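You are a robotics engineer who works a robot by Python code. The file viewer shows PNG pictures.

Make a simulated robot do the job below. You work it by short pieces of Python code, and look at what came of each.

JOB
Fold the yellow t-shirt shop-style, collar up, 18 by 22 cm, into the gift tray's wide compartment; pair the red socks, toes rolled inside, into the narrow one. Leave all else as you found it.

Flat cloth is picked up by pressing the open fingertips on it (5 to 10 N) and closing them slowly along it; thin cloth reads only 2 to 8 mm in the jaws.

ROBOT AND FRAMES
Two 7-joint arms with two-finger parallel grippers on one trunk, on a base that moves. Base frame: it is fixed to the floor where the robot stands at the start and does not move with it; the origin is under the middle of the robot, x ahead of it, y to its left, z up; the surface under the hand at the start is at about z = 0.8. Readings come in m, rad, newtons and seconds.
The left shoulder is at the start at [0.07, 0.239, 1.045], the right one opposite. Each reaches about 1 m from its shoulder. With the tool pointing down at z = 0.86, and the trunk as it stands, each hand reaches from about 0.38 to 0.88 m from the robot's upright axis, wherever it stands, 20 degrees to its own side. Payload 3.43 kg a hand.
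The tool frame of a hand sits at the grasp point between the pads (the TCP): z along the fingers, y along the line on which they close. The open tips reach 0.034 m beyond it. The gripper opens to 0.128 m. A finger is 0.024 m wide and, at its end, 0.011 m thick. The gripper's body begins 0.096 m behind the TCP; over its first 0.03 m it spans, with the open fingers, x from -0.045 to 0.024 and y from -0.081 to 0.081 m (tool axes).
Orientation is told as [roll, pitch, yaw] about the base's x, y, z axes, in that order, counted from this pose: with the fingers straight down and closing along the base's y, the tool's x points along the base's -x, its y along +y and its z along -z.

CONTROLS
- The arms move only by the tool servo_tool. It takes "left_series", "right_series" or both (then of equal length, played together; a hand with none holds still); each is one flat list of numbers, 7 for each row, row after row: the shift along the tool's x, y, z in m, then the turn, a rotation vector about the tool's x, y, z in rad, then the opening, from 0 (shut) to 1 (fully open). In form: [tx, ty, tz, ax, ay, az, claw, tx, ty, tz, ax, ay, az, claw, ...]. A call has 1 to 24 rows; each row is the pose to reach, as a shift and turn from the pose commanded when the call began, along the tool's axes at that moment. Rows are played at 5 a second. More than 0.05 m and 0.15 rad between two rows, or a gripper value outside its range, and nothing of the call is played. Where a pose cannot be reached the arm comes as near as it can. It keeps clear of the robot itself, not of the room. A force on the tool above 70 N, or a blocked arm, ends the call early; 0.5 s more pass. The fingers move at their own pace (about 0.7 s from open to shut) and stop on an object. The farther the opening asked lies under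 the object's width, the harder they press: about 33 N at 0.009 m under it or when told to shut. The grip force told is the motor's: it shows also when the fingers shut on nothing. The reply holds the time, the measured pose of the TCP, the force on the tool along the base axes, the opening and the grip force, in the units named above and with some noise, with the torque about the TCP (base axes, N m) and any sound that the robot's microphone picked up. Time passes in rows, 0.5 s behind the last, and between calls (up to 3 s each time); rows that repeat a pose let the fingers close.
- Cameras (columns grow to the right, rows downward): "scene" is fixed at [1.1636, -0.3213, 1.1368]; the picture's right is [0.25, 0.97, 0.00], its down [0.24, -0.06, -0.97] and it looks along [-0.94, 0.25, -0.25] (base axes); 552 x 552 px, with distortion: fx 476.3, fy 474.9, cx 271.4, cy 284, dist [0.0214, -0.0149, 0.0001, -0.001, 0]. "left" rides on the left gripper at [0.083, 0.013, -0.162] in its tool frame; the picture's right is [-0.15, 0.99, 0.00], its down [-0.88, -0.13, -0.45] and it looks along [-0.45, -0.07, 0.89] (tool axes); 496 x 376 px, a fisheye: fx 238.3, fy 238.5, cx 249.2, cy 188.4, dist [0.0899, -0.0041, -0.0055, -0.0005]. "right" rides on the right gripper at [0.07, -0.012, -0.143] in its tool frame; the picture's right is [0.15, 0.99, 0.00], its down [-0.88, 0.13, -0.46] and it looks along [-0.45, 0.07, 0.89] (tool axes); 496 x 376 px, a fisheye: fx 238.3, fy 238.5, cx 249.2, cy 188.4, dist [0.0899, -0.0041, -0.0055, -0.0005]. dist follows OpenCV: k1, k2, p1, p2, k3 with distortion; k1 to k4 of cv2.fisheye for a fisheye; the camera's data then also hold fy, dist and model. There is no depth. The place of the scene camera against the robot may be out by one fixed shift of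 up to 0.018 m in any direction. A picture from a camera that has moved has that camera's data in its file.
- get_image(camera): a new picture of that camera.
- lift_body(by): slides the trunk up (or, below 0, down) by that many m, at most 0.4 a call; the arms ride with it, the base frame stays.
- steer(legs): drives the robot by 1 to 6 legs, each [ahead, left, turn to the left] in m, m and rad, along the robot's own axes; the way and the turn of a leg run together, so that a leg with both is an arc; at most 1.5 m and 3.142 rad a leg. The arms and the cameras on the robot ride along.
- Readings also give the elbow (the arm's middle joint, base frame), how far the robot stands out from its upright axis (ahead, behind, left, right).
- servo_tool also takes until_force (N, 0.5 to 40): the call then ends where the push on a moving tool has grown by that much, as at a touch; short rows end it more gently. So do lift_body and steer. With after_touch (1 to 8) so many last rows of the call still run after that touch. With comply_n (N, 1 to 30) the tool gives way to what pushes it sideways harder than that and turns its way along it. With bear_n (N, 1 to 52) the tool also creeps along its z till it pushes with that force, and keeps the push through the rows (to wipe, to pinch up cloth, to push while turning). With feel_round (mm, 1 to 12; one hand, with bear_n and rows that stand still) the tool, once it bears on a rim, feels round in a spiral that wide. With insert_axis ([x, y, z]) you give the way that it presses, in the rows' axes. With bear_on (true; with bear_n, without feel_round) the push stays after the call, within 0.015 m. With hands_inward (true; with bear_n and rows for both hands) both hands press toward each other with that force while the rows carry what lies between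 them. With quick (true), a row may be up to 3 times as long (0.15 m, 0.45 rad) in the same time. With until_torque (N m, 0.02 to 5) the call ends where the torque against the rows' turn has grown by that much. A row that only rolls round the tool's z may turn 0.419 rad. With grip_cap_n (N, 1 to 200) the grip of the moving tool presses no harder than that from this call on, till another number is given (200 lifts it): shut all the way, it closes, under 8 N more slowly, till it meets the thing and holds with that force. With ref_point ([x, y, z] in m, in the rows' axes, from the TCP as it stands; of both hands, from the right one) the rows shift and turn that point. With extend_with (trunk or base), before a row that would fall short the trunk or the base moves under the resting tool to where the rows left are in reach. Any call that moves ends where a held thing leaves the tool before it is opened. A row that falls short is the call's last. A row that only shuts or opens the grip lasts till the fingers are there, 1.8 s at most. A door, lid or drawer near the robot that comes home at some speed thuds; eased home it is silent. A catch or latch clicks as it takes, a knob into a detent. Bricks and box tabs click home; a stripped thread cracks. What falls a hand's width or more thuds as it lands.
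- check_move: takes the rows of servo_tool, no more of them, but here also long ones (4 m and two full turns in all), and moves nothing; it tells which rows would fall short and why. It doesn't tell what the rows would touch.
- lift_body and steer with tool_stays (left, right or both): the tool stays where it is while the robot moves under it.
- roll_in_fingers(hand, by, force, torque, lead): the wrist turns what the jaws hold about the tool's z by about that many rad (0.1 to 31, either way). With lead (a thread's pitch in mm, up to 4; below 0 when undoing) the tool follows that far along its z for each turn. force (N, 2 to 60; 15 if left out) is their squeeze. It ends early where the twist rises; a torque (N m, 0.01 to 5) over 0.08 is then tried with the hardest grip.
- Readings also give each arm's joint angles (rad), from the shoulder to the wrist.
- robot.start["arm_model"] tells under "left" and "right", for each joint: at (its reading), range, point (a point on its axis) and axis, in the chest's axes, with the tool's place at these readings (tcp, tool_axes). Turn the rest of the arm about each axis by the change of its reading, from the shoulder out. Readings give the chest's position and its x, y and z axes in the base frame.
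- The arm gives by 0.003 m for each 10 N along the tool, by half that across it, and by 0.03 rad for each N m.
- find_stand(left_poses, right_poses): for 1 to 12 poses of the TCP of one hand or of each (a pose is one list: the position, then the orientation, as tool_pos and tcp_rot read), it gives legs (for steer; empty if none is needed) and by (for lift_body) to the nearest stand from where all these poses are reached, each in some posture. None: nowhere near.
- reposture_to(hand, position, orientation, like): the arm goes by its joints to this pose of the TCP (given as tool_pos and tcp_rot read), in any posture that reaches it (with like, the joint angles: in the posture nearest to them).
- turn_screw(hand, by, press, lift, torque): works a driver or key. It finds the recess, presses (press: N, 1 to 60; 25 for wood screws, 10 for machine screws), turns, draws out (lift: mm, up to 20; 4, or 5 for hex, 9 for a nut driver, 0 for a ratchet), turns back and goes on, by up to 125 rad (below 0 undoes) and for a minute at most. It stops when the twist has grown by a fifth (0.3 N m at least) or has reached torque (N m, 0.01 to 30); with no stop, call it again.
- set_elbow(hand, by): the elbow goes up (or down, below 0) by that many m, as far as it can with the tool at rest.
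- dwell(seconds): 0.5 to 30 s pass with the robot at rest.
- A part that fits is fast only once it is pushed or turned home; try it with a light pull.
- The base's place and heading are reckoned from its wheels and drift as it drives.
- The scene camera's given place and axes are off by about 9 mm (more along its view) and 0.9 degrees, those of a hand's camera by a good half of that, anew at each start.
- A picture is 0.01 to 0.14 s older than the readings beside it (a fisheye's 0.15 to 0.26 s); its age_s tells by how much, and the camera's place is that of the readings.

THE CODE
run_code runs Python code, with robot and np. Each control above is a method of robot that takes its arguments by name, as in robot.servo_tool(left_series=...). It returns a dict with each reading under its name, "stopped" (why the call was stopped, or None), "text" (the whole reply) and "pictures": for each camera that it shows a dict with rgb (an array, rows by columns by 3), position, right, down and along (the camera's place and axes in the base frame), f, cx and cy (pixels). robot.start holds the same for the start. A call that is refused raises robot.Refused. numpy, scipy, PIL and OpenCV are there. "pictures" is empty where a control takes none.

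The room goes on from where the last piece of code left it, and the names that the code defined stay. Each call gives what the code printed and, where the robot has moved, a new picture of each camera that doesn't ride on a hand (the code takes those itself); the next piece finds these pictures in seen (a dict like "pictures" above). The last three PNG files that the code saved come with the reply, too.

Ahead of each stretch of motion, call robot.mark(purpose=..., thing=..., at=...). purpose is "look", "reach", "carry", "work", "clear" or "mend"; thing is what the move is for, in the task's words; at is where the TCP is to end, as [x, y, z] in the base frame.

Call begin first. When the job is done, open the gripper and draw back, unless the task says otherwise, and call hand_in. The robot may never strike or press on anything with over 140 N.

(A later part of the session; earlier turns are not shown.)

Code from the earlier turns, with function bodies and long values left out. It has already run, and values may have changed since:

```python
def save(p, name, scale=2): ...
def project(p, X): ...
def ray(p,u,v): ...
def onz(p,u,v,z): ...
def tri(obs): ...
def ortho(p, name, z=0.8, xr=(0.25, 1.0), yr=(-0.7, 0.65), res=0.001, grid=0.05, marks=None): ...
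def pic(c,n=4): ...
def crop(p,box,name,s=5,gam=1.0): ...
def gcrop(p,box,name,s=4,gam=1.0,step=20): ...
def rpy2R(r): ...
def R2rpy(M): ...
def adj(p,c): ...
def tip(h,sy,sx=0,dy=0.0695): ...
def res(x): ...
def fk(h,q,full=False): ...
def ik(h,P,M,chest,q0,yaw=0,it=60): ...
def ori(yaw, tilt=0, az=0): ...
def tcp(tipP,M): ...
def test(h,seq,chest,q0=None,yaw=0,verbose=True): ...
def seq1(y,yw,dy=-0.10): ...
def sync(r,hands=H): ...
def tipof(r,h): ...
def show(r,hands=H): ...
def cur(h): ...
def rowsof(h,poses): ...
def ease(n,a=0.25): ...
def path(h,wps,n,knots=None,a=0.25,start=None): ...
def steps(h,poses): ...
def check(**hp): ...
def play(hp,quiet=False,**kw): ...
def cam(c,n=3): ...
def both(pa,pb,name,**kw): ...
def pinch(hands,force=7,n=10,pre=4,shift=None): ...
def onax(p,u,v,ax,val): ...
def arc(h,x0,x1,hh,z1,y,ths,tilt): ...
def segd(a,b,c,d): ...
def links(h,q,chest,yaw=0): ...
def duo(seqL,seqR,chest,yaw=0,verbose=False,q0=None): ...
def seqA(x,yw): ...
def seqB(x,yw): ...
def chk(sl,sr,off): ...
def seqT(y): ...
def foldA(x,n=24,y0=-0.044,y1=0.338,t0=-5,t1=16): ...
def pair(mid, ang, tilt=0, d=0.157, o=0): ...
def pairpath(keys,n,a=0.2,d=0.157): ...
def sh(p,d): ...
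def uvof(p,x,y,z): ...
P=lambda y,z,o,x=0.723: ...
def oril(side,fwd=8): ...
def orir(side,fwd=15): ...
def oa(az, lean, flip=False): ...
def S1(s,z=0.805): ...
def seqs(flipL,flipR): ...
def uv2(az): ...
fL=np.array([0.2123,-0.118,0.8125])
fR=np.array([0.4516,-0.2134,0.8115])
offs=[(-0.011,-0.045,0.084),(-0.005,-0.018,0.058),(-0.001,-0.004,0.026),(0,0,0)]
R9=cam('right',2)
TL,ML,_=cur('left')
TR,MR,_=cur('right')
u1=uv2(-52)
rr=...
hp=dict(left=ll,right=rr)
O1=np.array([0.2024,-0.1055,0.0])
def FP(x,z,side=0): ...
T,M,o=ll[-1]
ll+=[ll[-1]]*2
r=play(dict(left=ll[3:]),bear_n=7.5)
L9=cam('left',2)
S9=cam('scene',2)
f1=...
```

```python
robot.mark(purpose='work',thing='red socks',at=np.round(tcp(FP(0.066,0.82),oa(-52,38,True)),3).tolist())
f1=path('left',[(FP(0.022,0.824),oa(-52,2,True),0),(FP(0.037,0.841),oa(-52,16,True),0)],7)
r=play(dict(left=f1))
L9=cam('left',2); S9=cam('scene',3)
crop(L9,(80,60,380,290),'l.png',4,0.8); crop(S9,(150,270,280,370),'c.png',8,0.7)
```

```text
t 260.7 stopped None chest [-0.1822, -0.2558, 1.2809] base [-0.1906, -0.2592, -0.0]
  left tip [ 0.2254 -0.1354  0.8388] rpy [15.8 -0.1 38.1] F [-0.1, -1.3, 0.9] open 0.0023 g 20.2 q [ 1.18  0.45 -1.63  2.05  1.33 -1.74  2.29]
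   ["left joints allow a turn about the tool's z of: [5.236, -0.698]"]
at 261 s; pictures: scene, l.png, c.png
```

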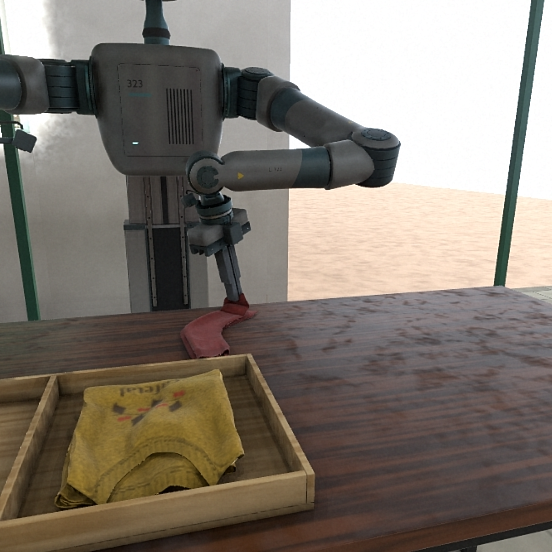

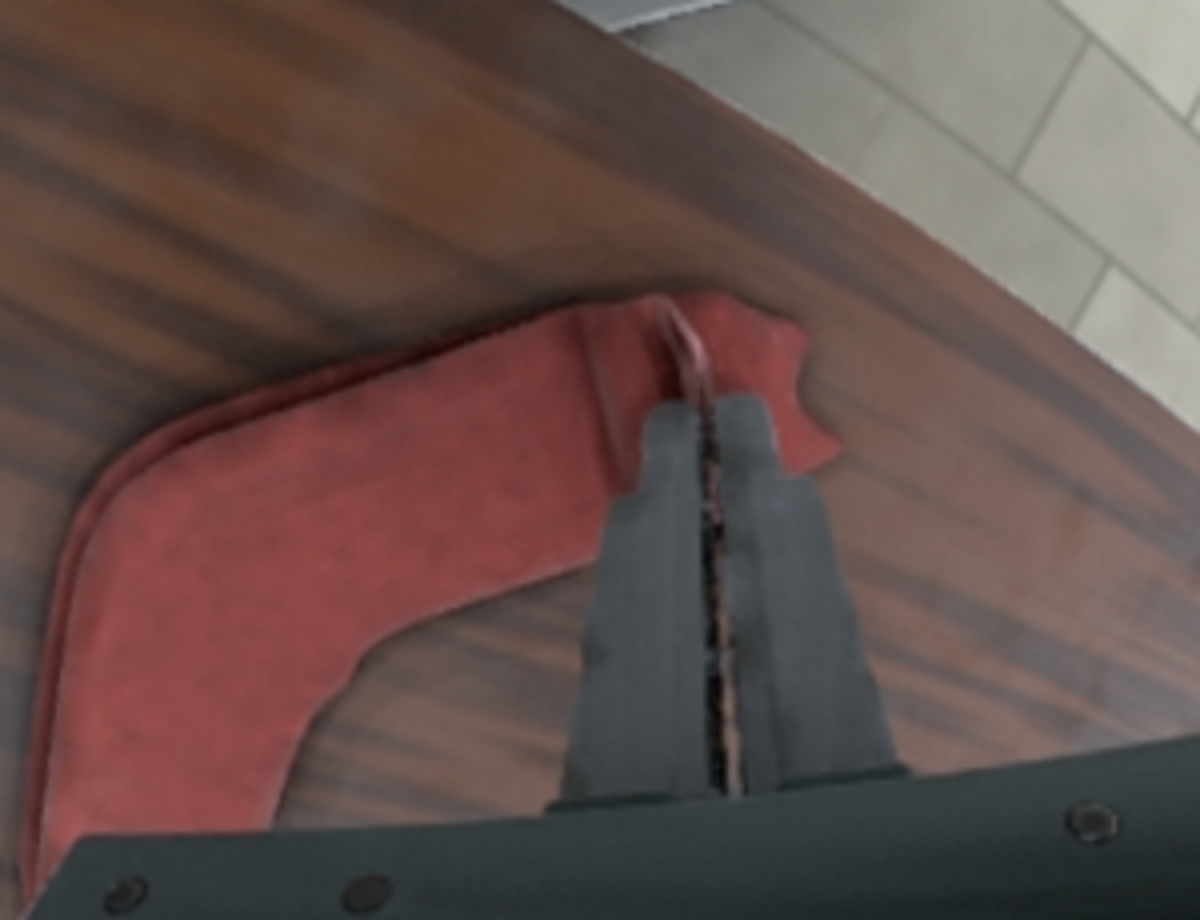

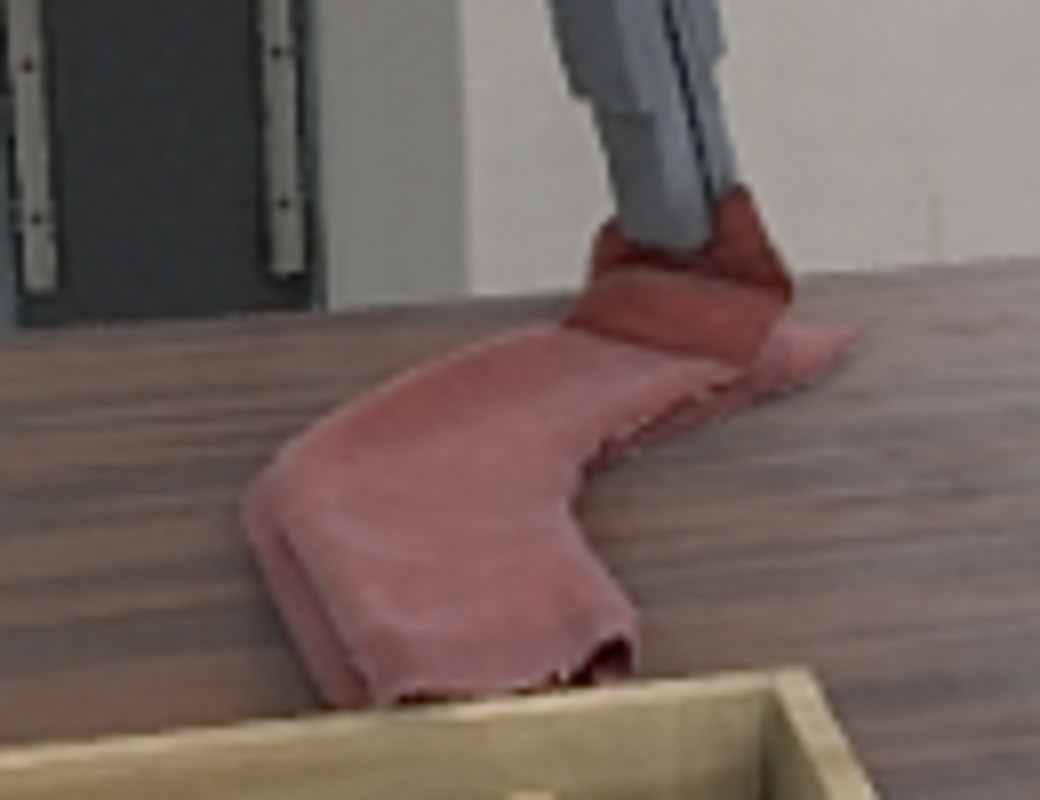

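```python
def FC(P): d=np.array(P)-O1; return np.round([d@u1,d@uv2(38),P[2]],4)
def lp(u,v,z,p=None,box=(80,60),s=4): return FC(onz(L9 if p is None else p,box[0]+u/s,box[1]+v/s,z))
print('crease',lp(578,305,0.811),lp(612,480,0.811))
print('lower notch',lp(798,390,0.803),'horns',lp(808,340,0.803),lp(842,445,0.803))
print('instep',lp(365,650,0.81),'heel',lp(110,480,0.81))
S9s=sh(S9,[0.006,0.009,0])
print('scene crease',FC(onz(S9s,150+565/8,270+325/8,0.811)),FC(onz(S9s,150+745/8,270+368/8,0.811)))
print('2nd hinge',FC(tri([(S9s,150+592/8,270+270/8),(L9,80+652/4,60+298/4)])[0]))
```

```text
crease [ 0.0546 -0.0331  0.811 ] [0.0541 0.0113 0.811 ]
lower notch [0.0007 0.0023 0.803 ] horns [-0.0033 -0.0105  0.803 ] [-0.0106  0.0208  0.803 ]
instep [0.1248 0.0412 0.81  ] heel [ 0.1698 -0.019   0.81  ]
scene crease [ 0.0585 -0.0149  0.811 ] [0.0556 0.0447 0.811 ]
2nd hinge [ 0.0359 -0.0302  0.8162]
at 261 s; pictures: none, as the robot has not moved
```

```python
sync(r)
M30=oa(-52,30,True)
f1=path('left',[(FP(0.054,0.834),oa(-52,25,True),0),(FP(0.062,0.819),M30,0)],7)
yv=M30[:,1]*np.sign(M30[:,1]@u1)
T=f1[-1][0]
f1+=[(T+u1*0.002*i+[0,0,0.0005*i],M30,0.002+0.004*i) for i in (1,2,3,4)]; f1+=[f1[-1]]
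check(left=f1)
r=play(dict(left=f1))
L9=cam('left',2); S9=cam('scene',3)
crop(L9,(80,60,380,290),'l.png',4,0.8); crop(S9,(150,270,280,370),'c.png',8,0.7)
```

```text
left steps (0.0097, 0.043)
every row is in reach
t 263.2 stopped None chest [-0.1819, -0.2562, 1.2802] base [-0.1906, -0.2592, -0.0]
  left tip [ 0.2453 -0.1589  0.8205] rpy [30.5 -0.1 38.2] F [-0.8, -1.5, 1.3] open 0.0177 g 0.1 q [ 1.29  0.24 -1.82  1.7   1.55 -1.74  2.2 ]
   ["left joints allow a turn about the tool's z of: [5.061, -0.698]"]
at 263 s; pictures: scene, l.png, c.png
```

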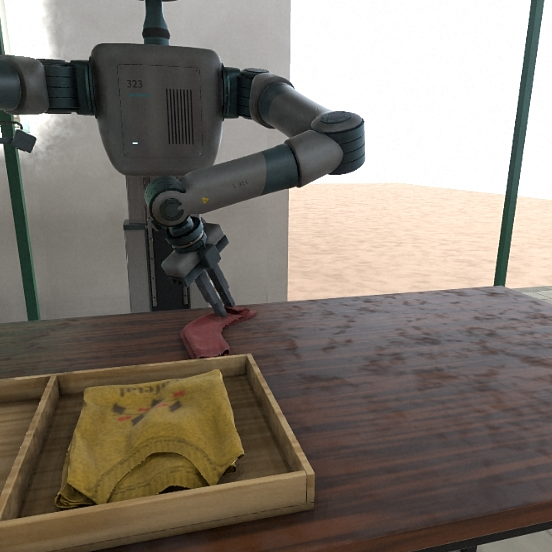

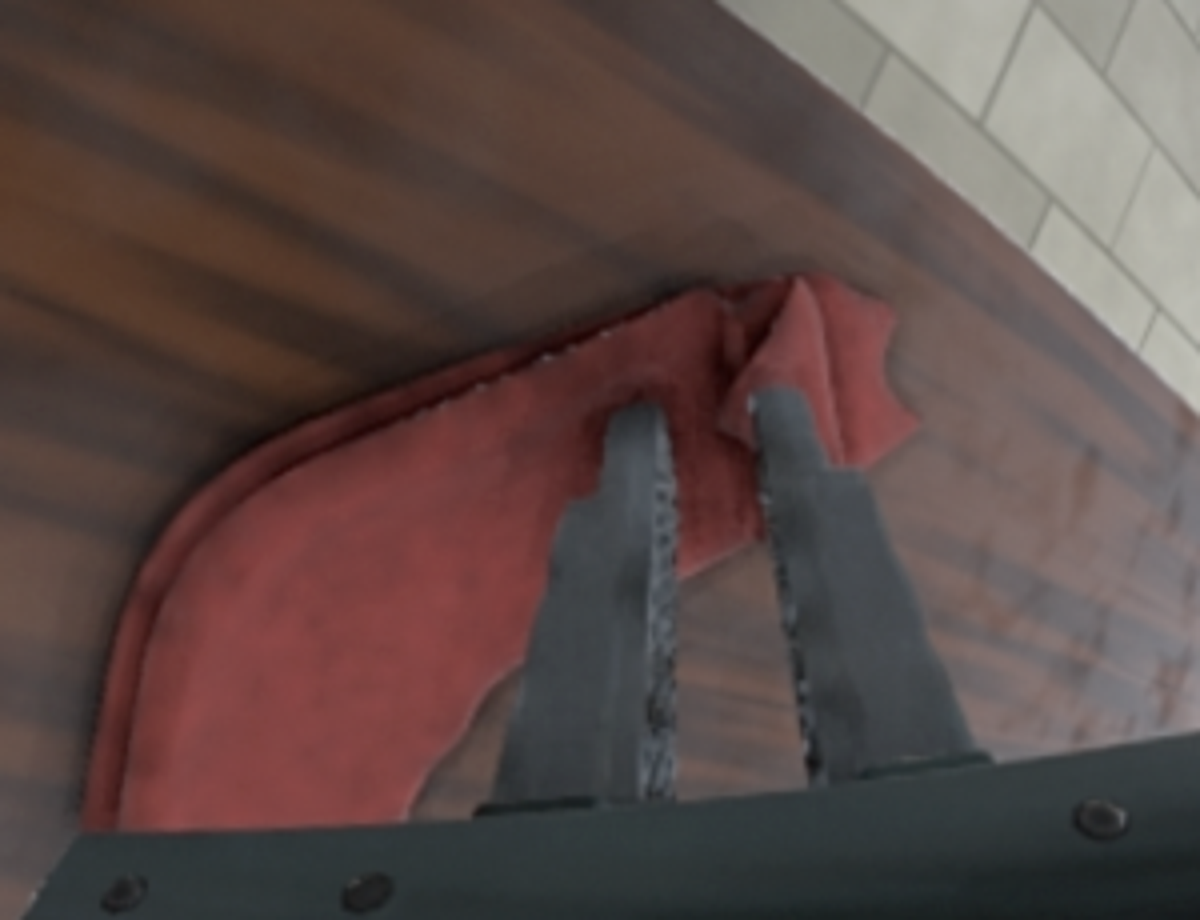

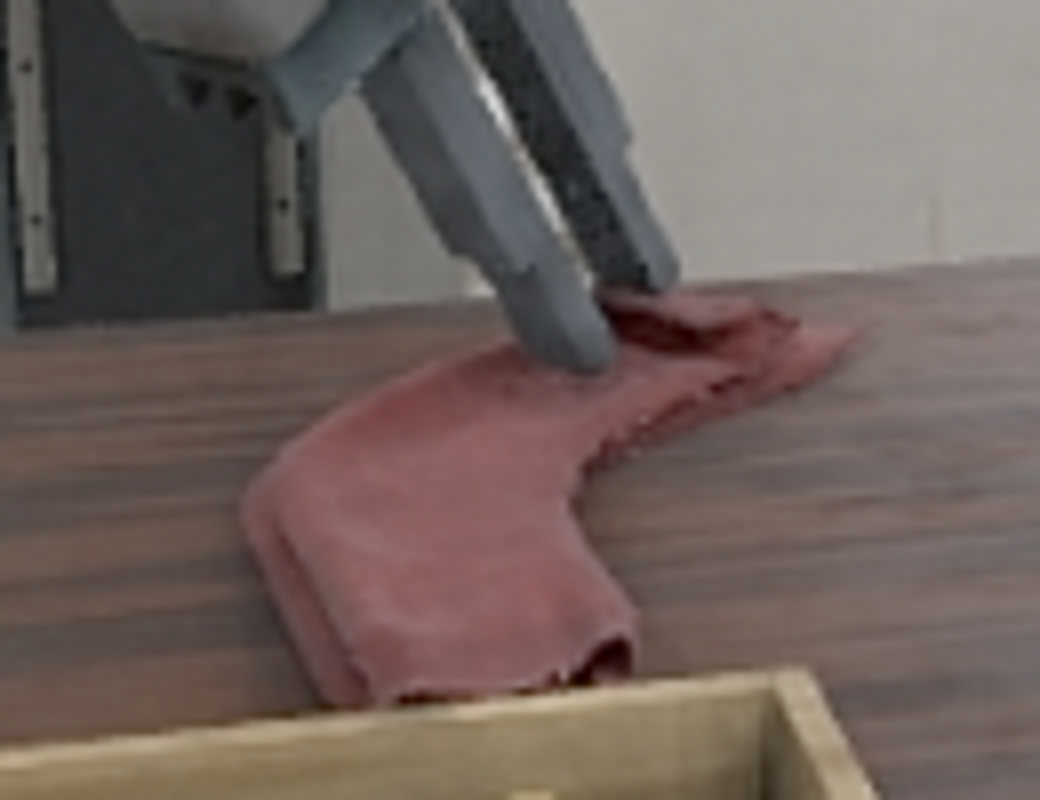

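```python
sync(r)
robot.mark(purpose='reach',thing='red socks',at=np.round(tcp(FP(0.0,0.803),oa(-52,-5,True)),3).tolist())
f1=path('left',[(FP(0.075,0.842),oa(-52,24,True),0.02),(FP(0.045,0.858),oa(-52,10,True),0.028),(FP(0.004,0.848),oa(-52,-5,True),0.034)],10)
check(left=f1)
r=play(dict(left=f1))
L9=cam('left',2); S9=cam('scene',3)
crop(L9,(80,60,380,290),'l.png',4,0.8); crop(S9,(150,270,280,370),'c.png',8,0.7)
```

```text
left steps (0.0154, 0.076)
every row is in reach
t 265.8 stopped None chest [-0.1826, -0.2552, 1.2801] base [-0.1906, -0.2592, -0.0]
  left tip [ 0.205  -0.1082  0.8481] rpy [-5.1  0.1 38. ] F [0.6, -1.3, 0.9] open 0.0336 g 0.0 q [ 1.25  0.72 -1.77  2.39  1.03 -1.41  2.38]
   ["left joints allow a turn about the tool's z of: [5.76, -0.698]"]
at 266 s; pictures: scene, l.png, c.png
```

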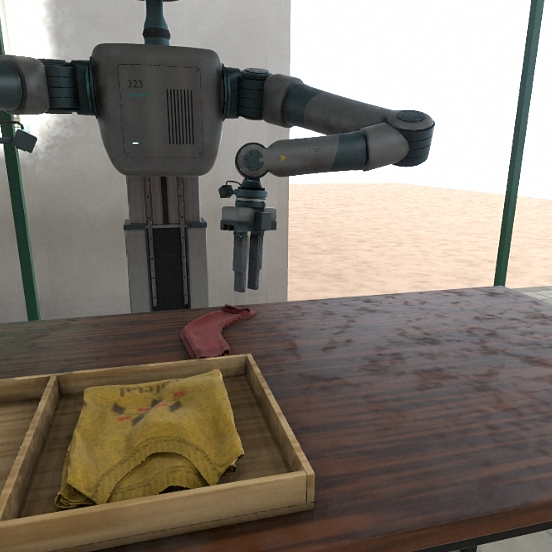

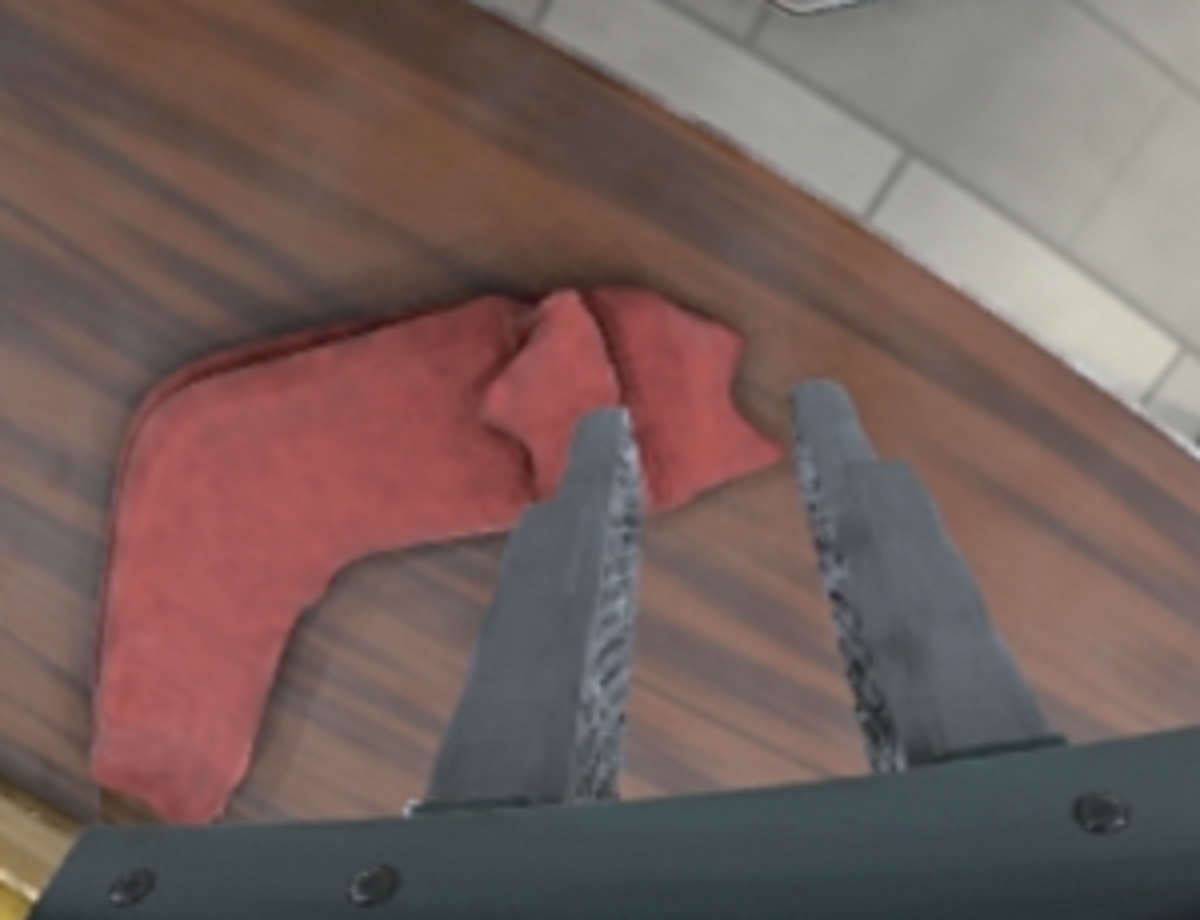

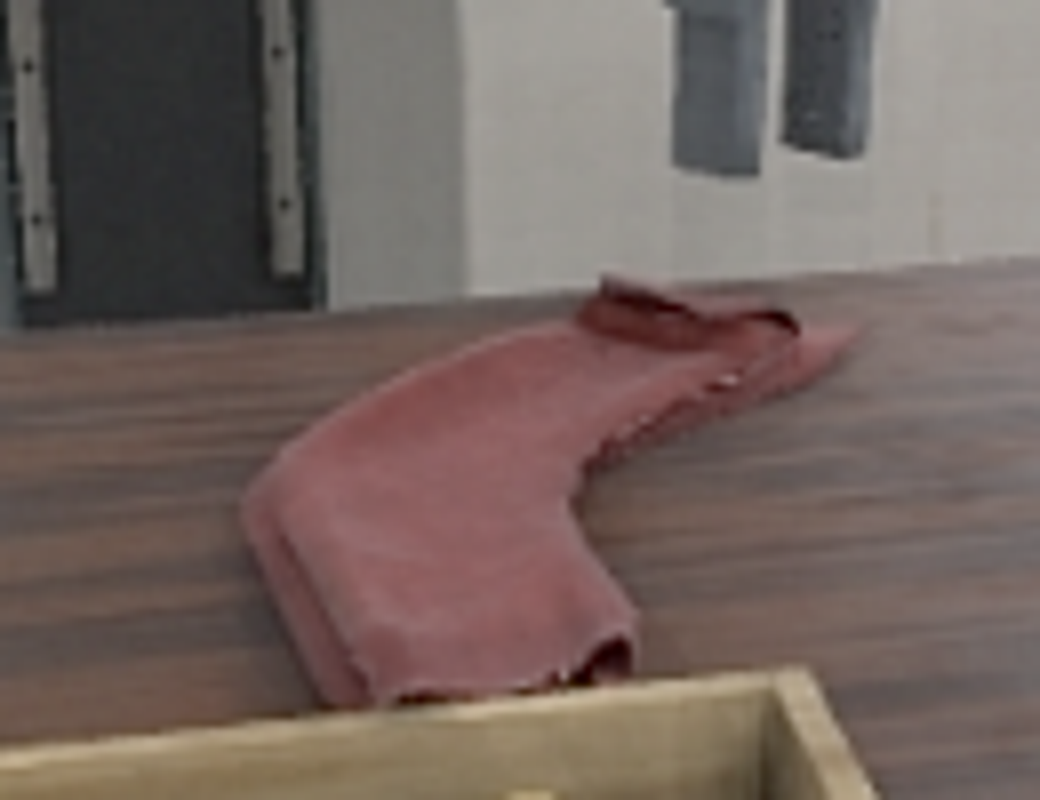

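```python
sync(r)
M5=oa(-52,-5,True)
ll=path('left',[(FP(0.0,0.820,0.003),M5,0.034),(FP(0.0,0.8025,0.003),M5,0.034)],6)
r=play(dict(left=ll),quiet=True)
robot.mark(purpose='work',thing='red socks',at=np.round(tcp(FP(0.064,0.826),M30),3).tolist())
r=pinch(['left'],force=7,n=10,pre=2,shift=dict(left=0.016*u1))
f1=path('left',[(FP(0.020,0.822,0.003),oa(-52,2,True),0),(FP(0.036,0.840,0.003),oa(-52,14,True),0)],7)
r=play(dict(left=f1))
L9=cam('left',2); S9=cam('scene',3)
crop(L9,(80,60,380,290),'l.png',4,0.8); crop(S9,(150,270,280,370),'c.png',8,0.7)
```

```text
t 270.5 stopped None chest [-0.1832, -0.2552, 1.2801] base [-0.1906, -0.2592, -0.0]
  left tip [ 0.2149 -0.1164  0.8024] rpy [-5.3 -0.2 37.8] F [-0.4, 0.2, 6.0] open 0.0023 g 21.2 q [ 1.17  0.69 -1.79  2.29  0.94 -1.37  2.34]
   ["left joints allow a turn about the tool's z of: [5.76, -1.222]"]
t 272.4 stopped None chest [-0.1822, -0.2558, 1.2801] base [-0.1906, -0.2592, -0.0]
  left tip [ 0.2267 -0.1322  0.838 ] rpy [14.1  0.  38.1] F [0.3, -1.2, 0.9] open 0.0017 g 19.9 q [ 1.28  0.46 -1.76  2.07  1.35 -1.61  2.31]
   ["left joints allow a turn about the tool's z of: [5.236, -0.698]"]
at 272 s; pictures: scene, l.png, c.png
```

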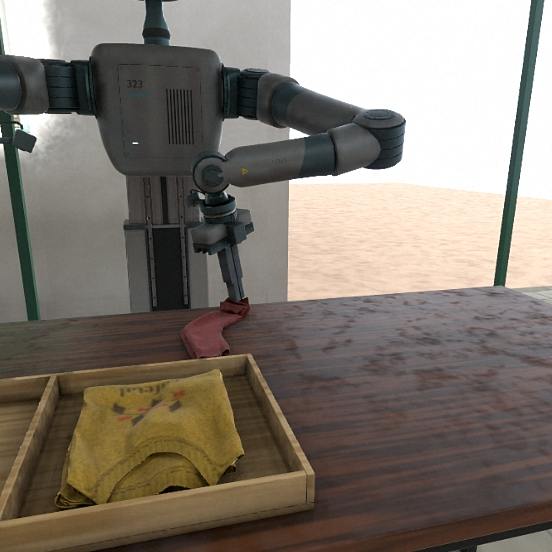

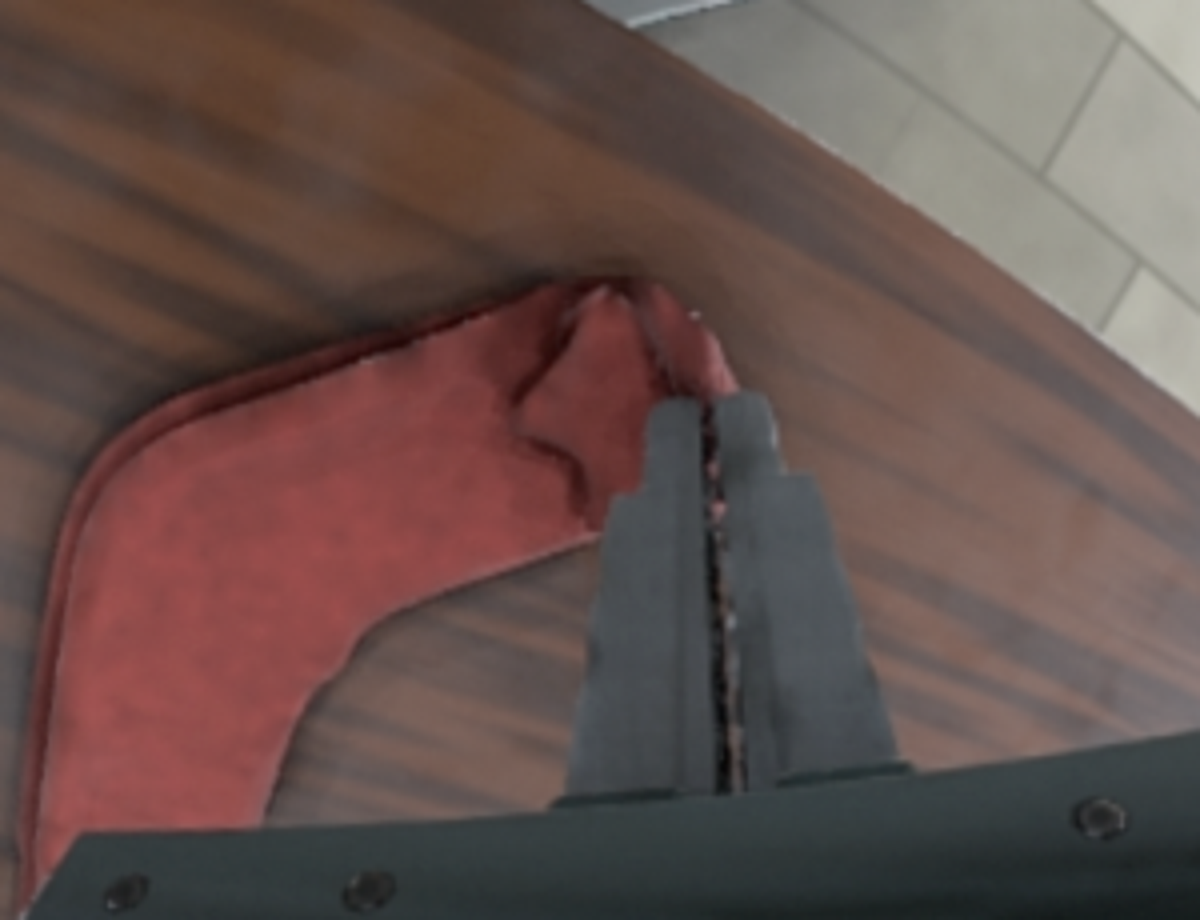

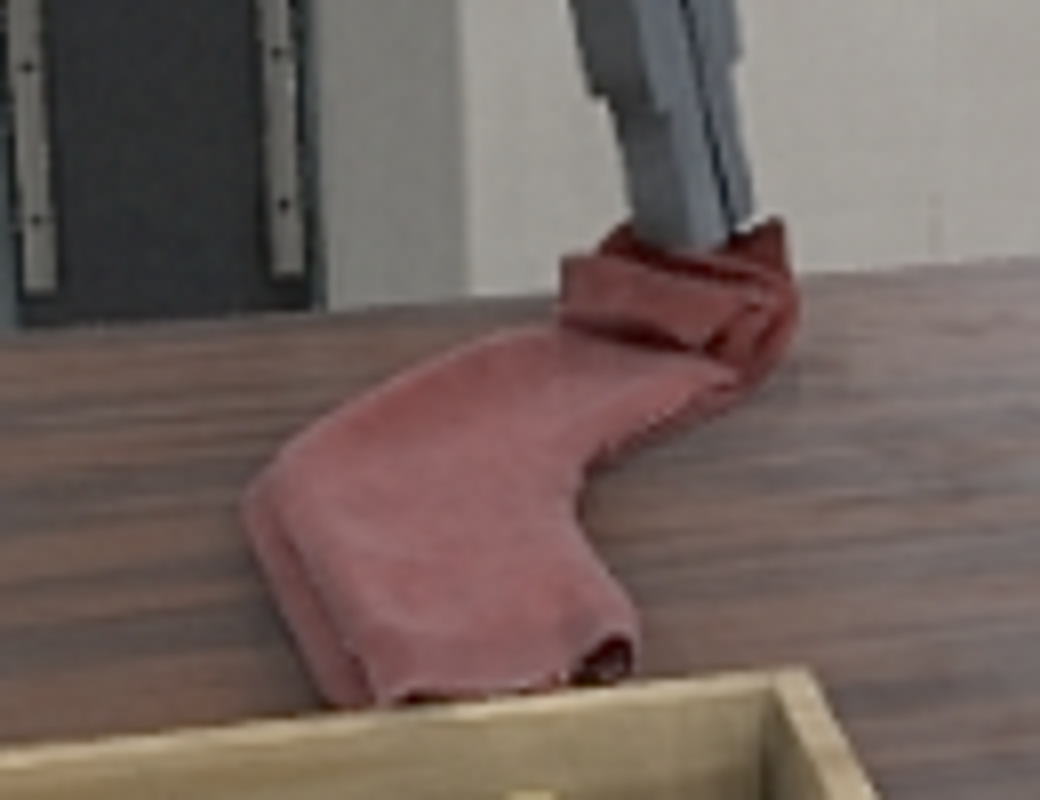

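```python
sync(r)
f1=path('left',[(FP(0.056,0.837,0.003),oa(-52,24,True),0),(FP(0.071,0.822,0.003),M30,0)],7)
T=f1[-1][0]
f1+=[(T+u1*0.002*i+[0,0,0.0005*i],M30,0.002+0.004*i) for i in (1,2,3,4)]; f1+=[f1[-1]]
r=play(dict(left=f1))
La=cam('left',2); Sa=cam('scene',3)
robot.mark(purpose='reach',thing='red socks',at=np.round(tcp(FP(0.045,0.806),oa(-52,-15,True)),3).tolist())
f1=path('left',[(FP(0.090,0.846,0.003),oa(-52,24,True),0.022),(FP(0.070,0.862,0.003),oa(-52,8,True),0.034),(FP(0.046,0.856,0.003),oa(-52,-10,True),0.044)],10)
check(left=f1)
r=play(dict(left=f1))
L9=cam('left',2); S9=cam('scene',3)
crop(La,(80,60,380,290),'la.png',3,0.8);crop(L9,(80,60,380,290),'l.png',4,0.8); crop(S9,(150,270,280,370),'c.png',8,0.7)
```

```text
t 275.1 stopped None chest [-0.182, -0.2563, 1.28] base [-0.1906, -0.2592, -0.0]
  left tip [ 0.2539 -0.1666  0.8237] rpy [30.   0.  38.2] F [-0.6, -1.6, 0.8] open 0.0181 g 0.0 q [ 1.29  0.22 -1.8   1.68  1.55 -1.75  2.18]
   ["left joints allow a turn about the tool's z of: [5.061, -0.873]"]
left steps (0.0148, 0.085)
every row is in reach
t 277.5 stopped None chest [-0.1826, -0.2553, 1.2807] base [-0.1906, -0.2592, -0.0]
  left tip [ 0.2334 -0.1403  0.8562] rpy [-10.    0.1  38. ] F [0.7, -1.0, 0.2] open 0.0441 g 0.1 q [ 1.23  0.69 -1.72  2.35  1.   -1.38  2.37]
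   ["left joints allow a turn about the tool's z of: [5.934, -1.047]"]
at 277 s; pictures: scene, la.png, l.png, c.png
```

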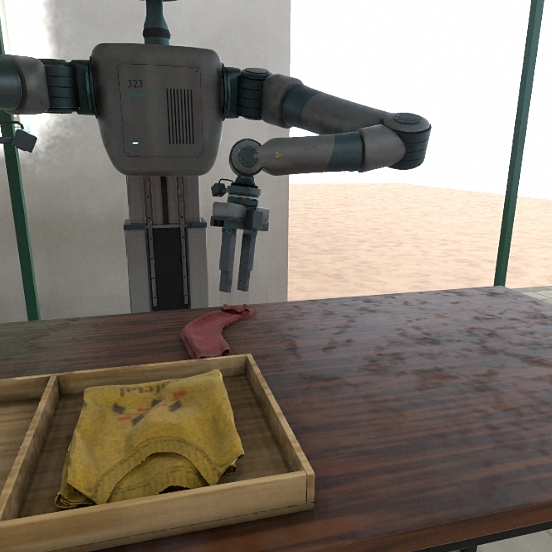

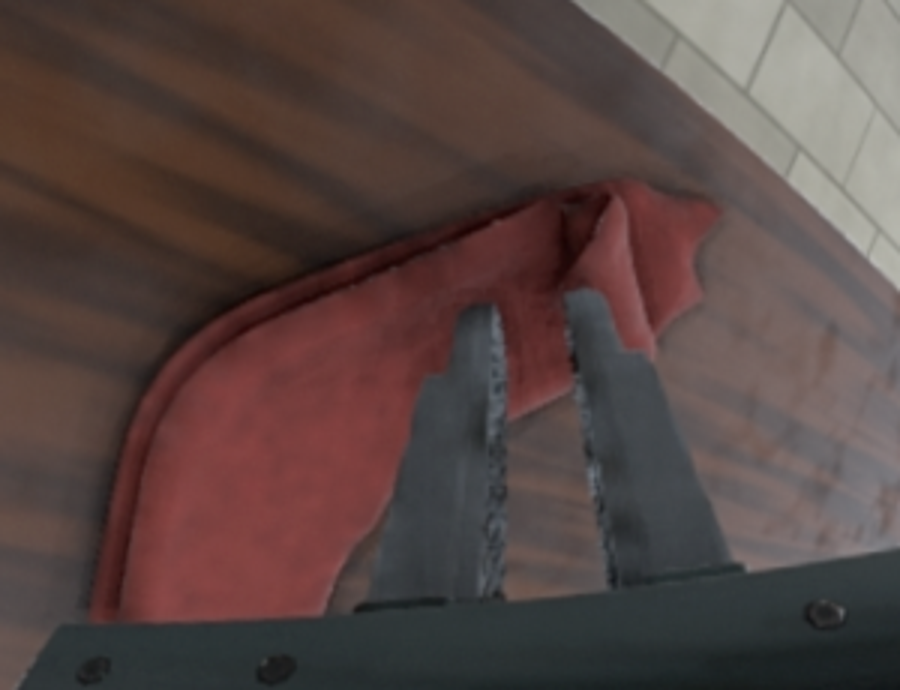

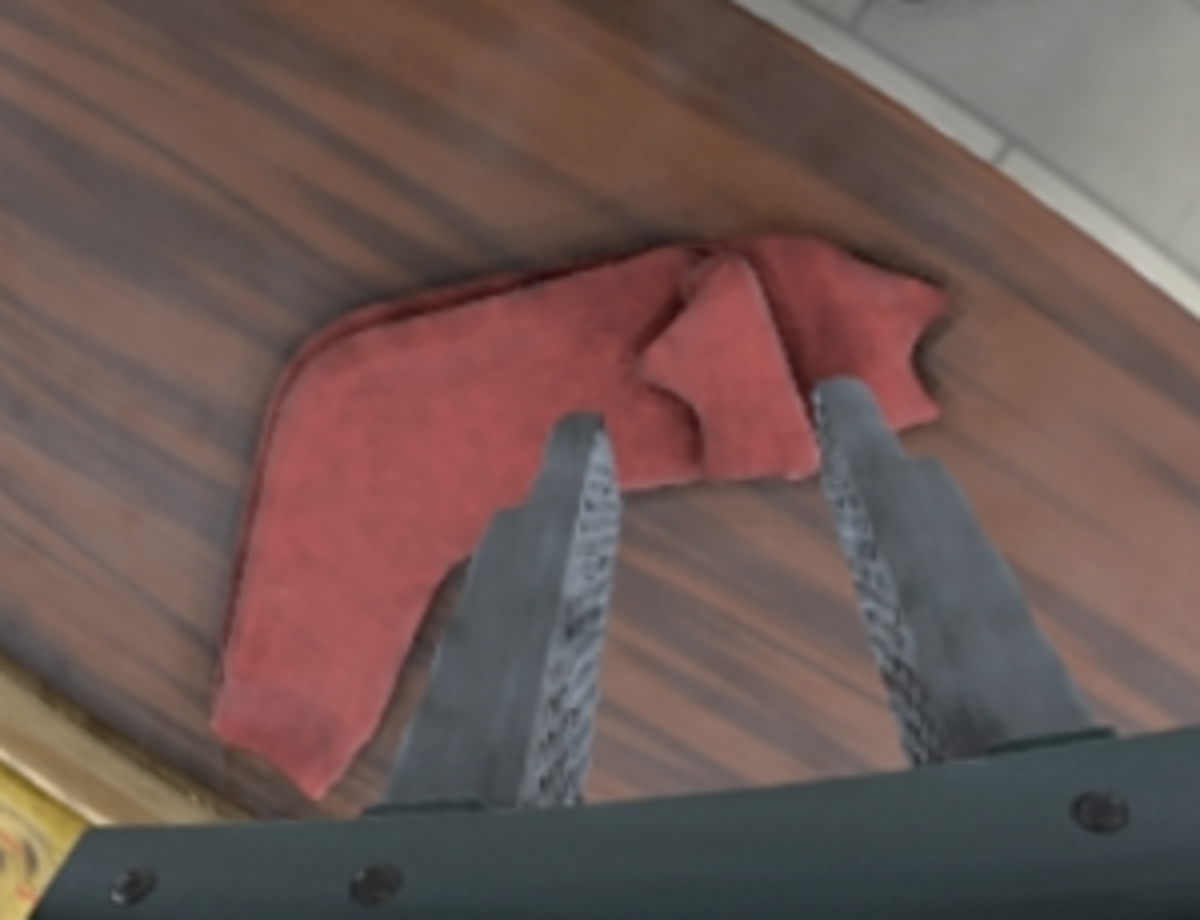

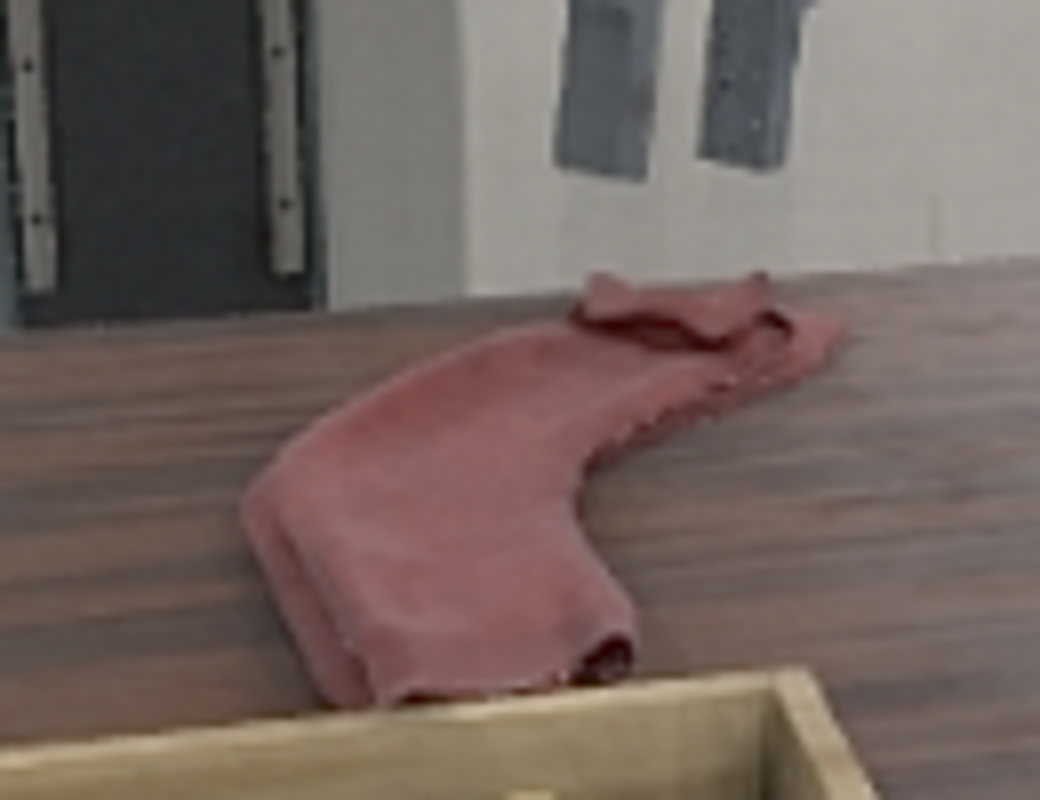

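```python
print('lower notch',lp(912,360,0.804),'horns',lp(948,297,0.804),lp(940,415,0.804),'ringB',lp(800,238,0.804))
S9s=sh(S9,[0.006,0.009,0])
print('upper fold',lp(745,258,0.822),lp(815,465,0.822),'notch',lp(695,410,0.82),'horn',lp(640,368,0.82))
print('tri fold corner',FC(tri([(S9s,150+598/8,270+275/8),(L9,80+742/4,60+256/4)])[0]),FC(tri([(S9s,150+790/8,270+320/8),(L9,80+815/4,60+468/4)])[0]))
ortho(L9,'o.png',z=0.806,xr=(0.16,0.40),yr=(-0.30,-0.05),res=0.0003,grid=0.02,marks=[FP(x,0) for x in (0,0.02,0.04,0.06,0.08,0.1,0.12,0.14)])
```

```text
lower notch [-0.0006  0.0011  0.804 ] horns [-0.0106 -0.0151  0.804 ] [-0.0074  0.0169  0.804 ] ringB [ 0.0255 -0.0331  0.804 ]
upper fold [ 0.0374 -0.033   0.822 ] [0.0256 0.0214 0.822 ] notch [0.055  0.0051 0.82  ] horn [ 0.0675 -0.0072  0.82  ]
tri fold corner [ 0.0361 -0.0292  0.8159] [0.0245 0.0296 0.8115]
at 277 s; pictures: o.png
```

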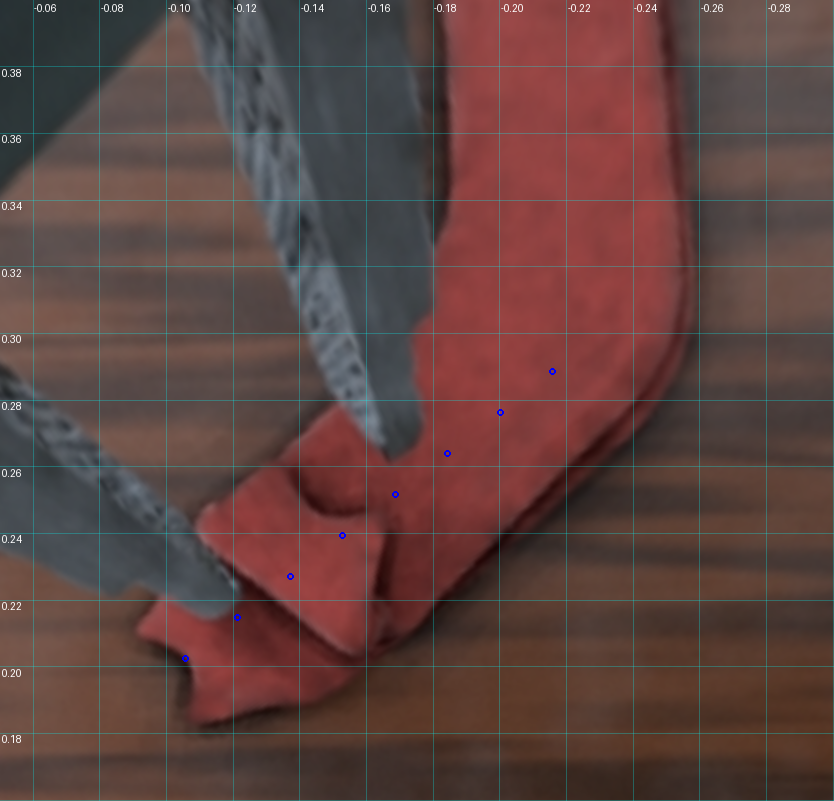

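```python
sync(r)
robot.mark(purpose='mend',thing='red socks',at=np.round(tcp(FP(-0.002,0.803),M5),3).tolist())
ll=path('left',[(FP(0.010,0.846,0.002),oa(-52,-6,True),0.034),(FP(-0.002,0.822,0.001),M5,0.032),(FP(-0.002,0.8025,0.001),M5,0.032)],8)
check(left=ll)
r=play(dict(left=ll),quiet=True)
r=pinch(['left'],force=7,n=10,pre=2,shift=dict(left=0.016*u1))
def rearfix(Q,lean,o,az=-52):
    # pose with the rear finger's outer tip edge at Q
    M=oa(az,lean,True); y=M[:,1]*np.sign(M[:,1]@uv2(az)); return (np.array(Q)+y*(0.011+o/2),M,o)
Q=FP(0.052,0.8135,0.002)   # commanded ~3 mm high after the press
robot.mark(purpose='work',thing='red socks',at=np.round(tcp(*rearfix(Q,-12,0)[:2]),3).tolist())
e=rearfix(Q,-12,0.002)
f1=path('left',[(FP(0.018,0.821,0.001),M5,0),(FP(0.034,0.838,0.002),oa(-52,-6,True),0),(FP(0.056,0.834,0.002),oa(-52,-9,True),0),(e[0],e[1],0)],12)
r=play(dict(left=f1))
L9=cam('left',2); S9=cam('scene',3)
crop(L9,(130,90,330,240),'l.png',6,0.7); crop(S9,(170,280,270,350),'c.png',10,0.7)
```

```text
left steps (0.0135, 0.024)
every row is in reach
t 282.6 stopped None chest [-0.1832, -0.2553, 1.2803] base [-0.1906, -0.2592, -0.0]
  left tip [ 0.2116 -0.1152  0.8023] rpy [-4.7 -0.1 37.9] F [-0.8, 0.1, 6.4] open 0.0021 g 32.8 q [ 1.16  0.69 -1.78  2.29  0.95 -1.38  2.34]
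   ["left joints allow a turn about the tool's z of: [5.76, -1.222]"]
t 285.4 stopped None chest [-0.1826, -0.2553, 1.2803] base [-0.1906, -0.2592, -0.0]
  left tip [ 0.2439 -0.1547  0.8147] rpy [-12.1  -0.2  38.3] F [1.2, -0.5, 1.1] open 0.0021 g 32.8 q [ 1.15  0.66 -1.74  2.27  0.89 -1.32  2.35]
   ["left joints allow a turn about the tool's z of: [5.934, -1.396]"]
at 285 s; pictures: scene, l.png, c.png
```

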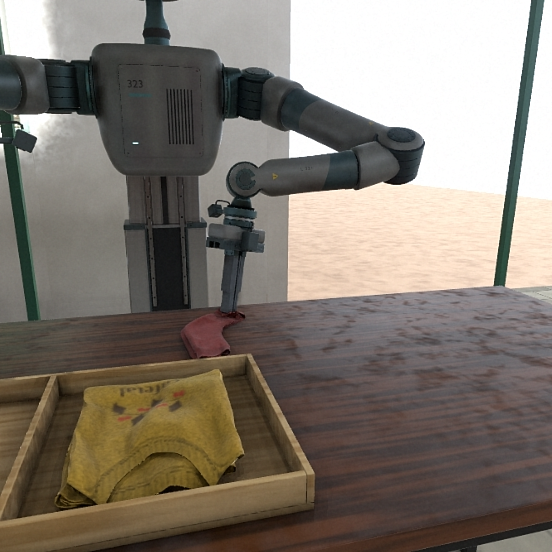

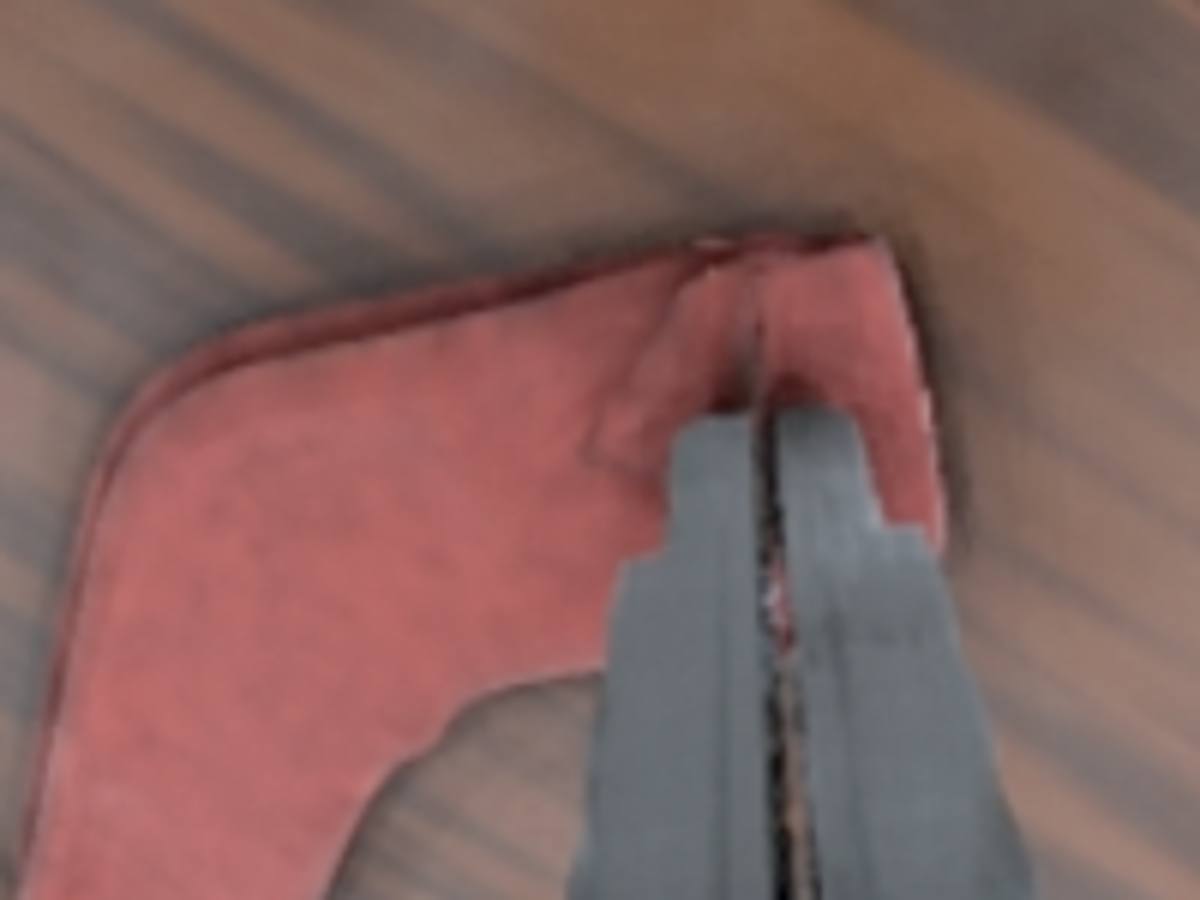

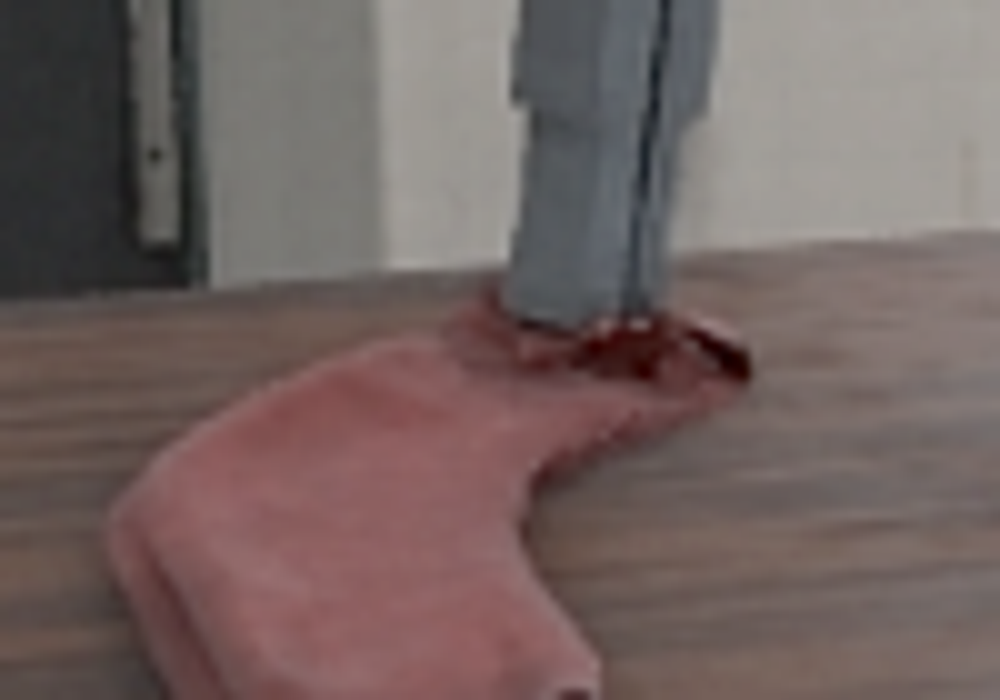

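```python
sync(r)
T,M,o=cur('left'); y=M[:,1]*np.sign(M[:,1]@u1); Q=T-y*0.012; print(FC(Q))
Q2=Q+[0,0,-0.002]
ll=[rearfix(Q+(Q2-Q)*min(1,(i+1)/2),-12-1.0*(i+1),0.002+0.004*i) for i in range(6)]
ll[0]=(ll[0][0],ll[0][1],0.0); ll+=[ll[-1]]
check(left=ll)
r=play(dict(left=ll))
L9=cam('left',2); S9=cam('scene',3)
crop(L9,(130,90,330,240),'l.png',6,0.7); crop(S9,(170,280,270,350),'c.png',10,0.7)
```

```text
[0.0526 0.0023 0.8121]
left steps (0.0015, 0.017)
every row is in reach
t 287.1 stopped None chest [-0.1827, -0.2552, 1.2803] base [-0.1906, -0.2592, -0.0]
  left tip [ 0.2494 -0.1623  0.8163] rpy [-17.9   0.1  37.9] F [1.2, -0.4, 0.7] open 0.0224 g 0.1 q [ 1.11  0.7  -1.72  2.3   0.79 -1.25  2.35]
   ["left joints allow a turn about the tool's z of: [6.109, -1.571]"]
at 287 s; pictures: scene, l.png, c.png
```

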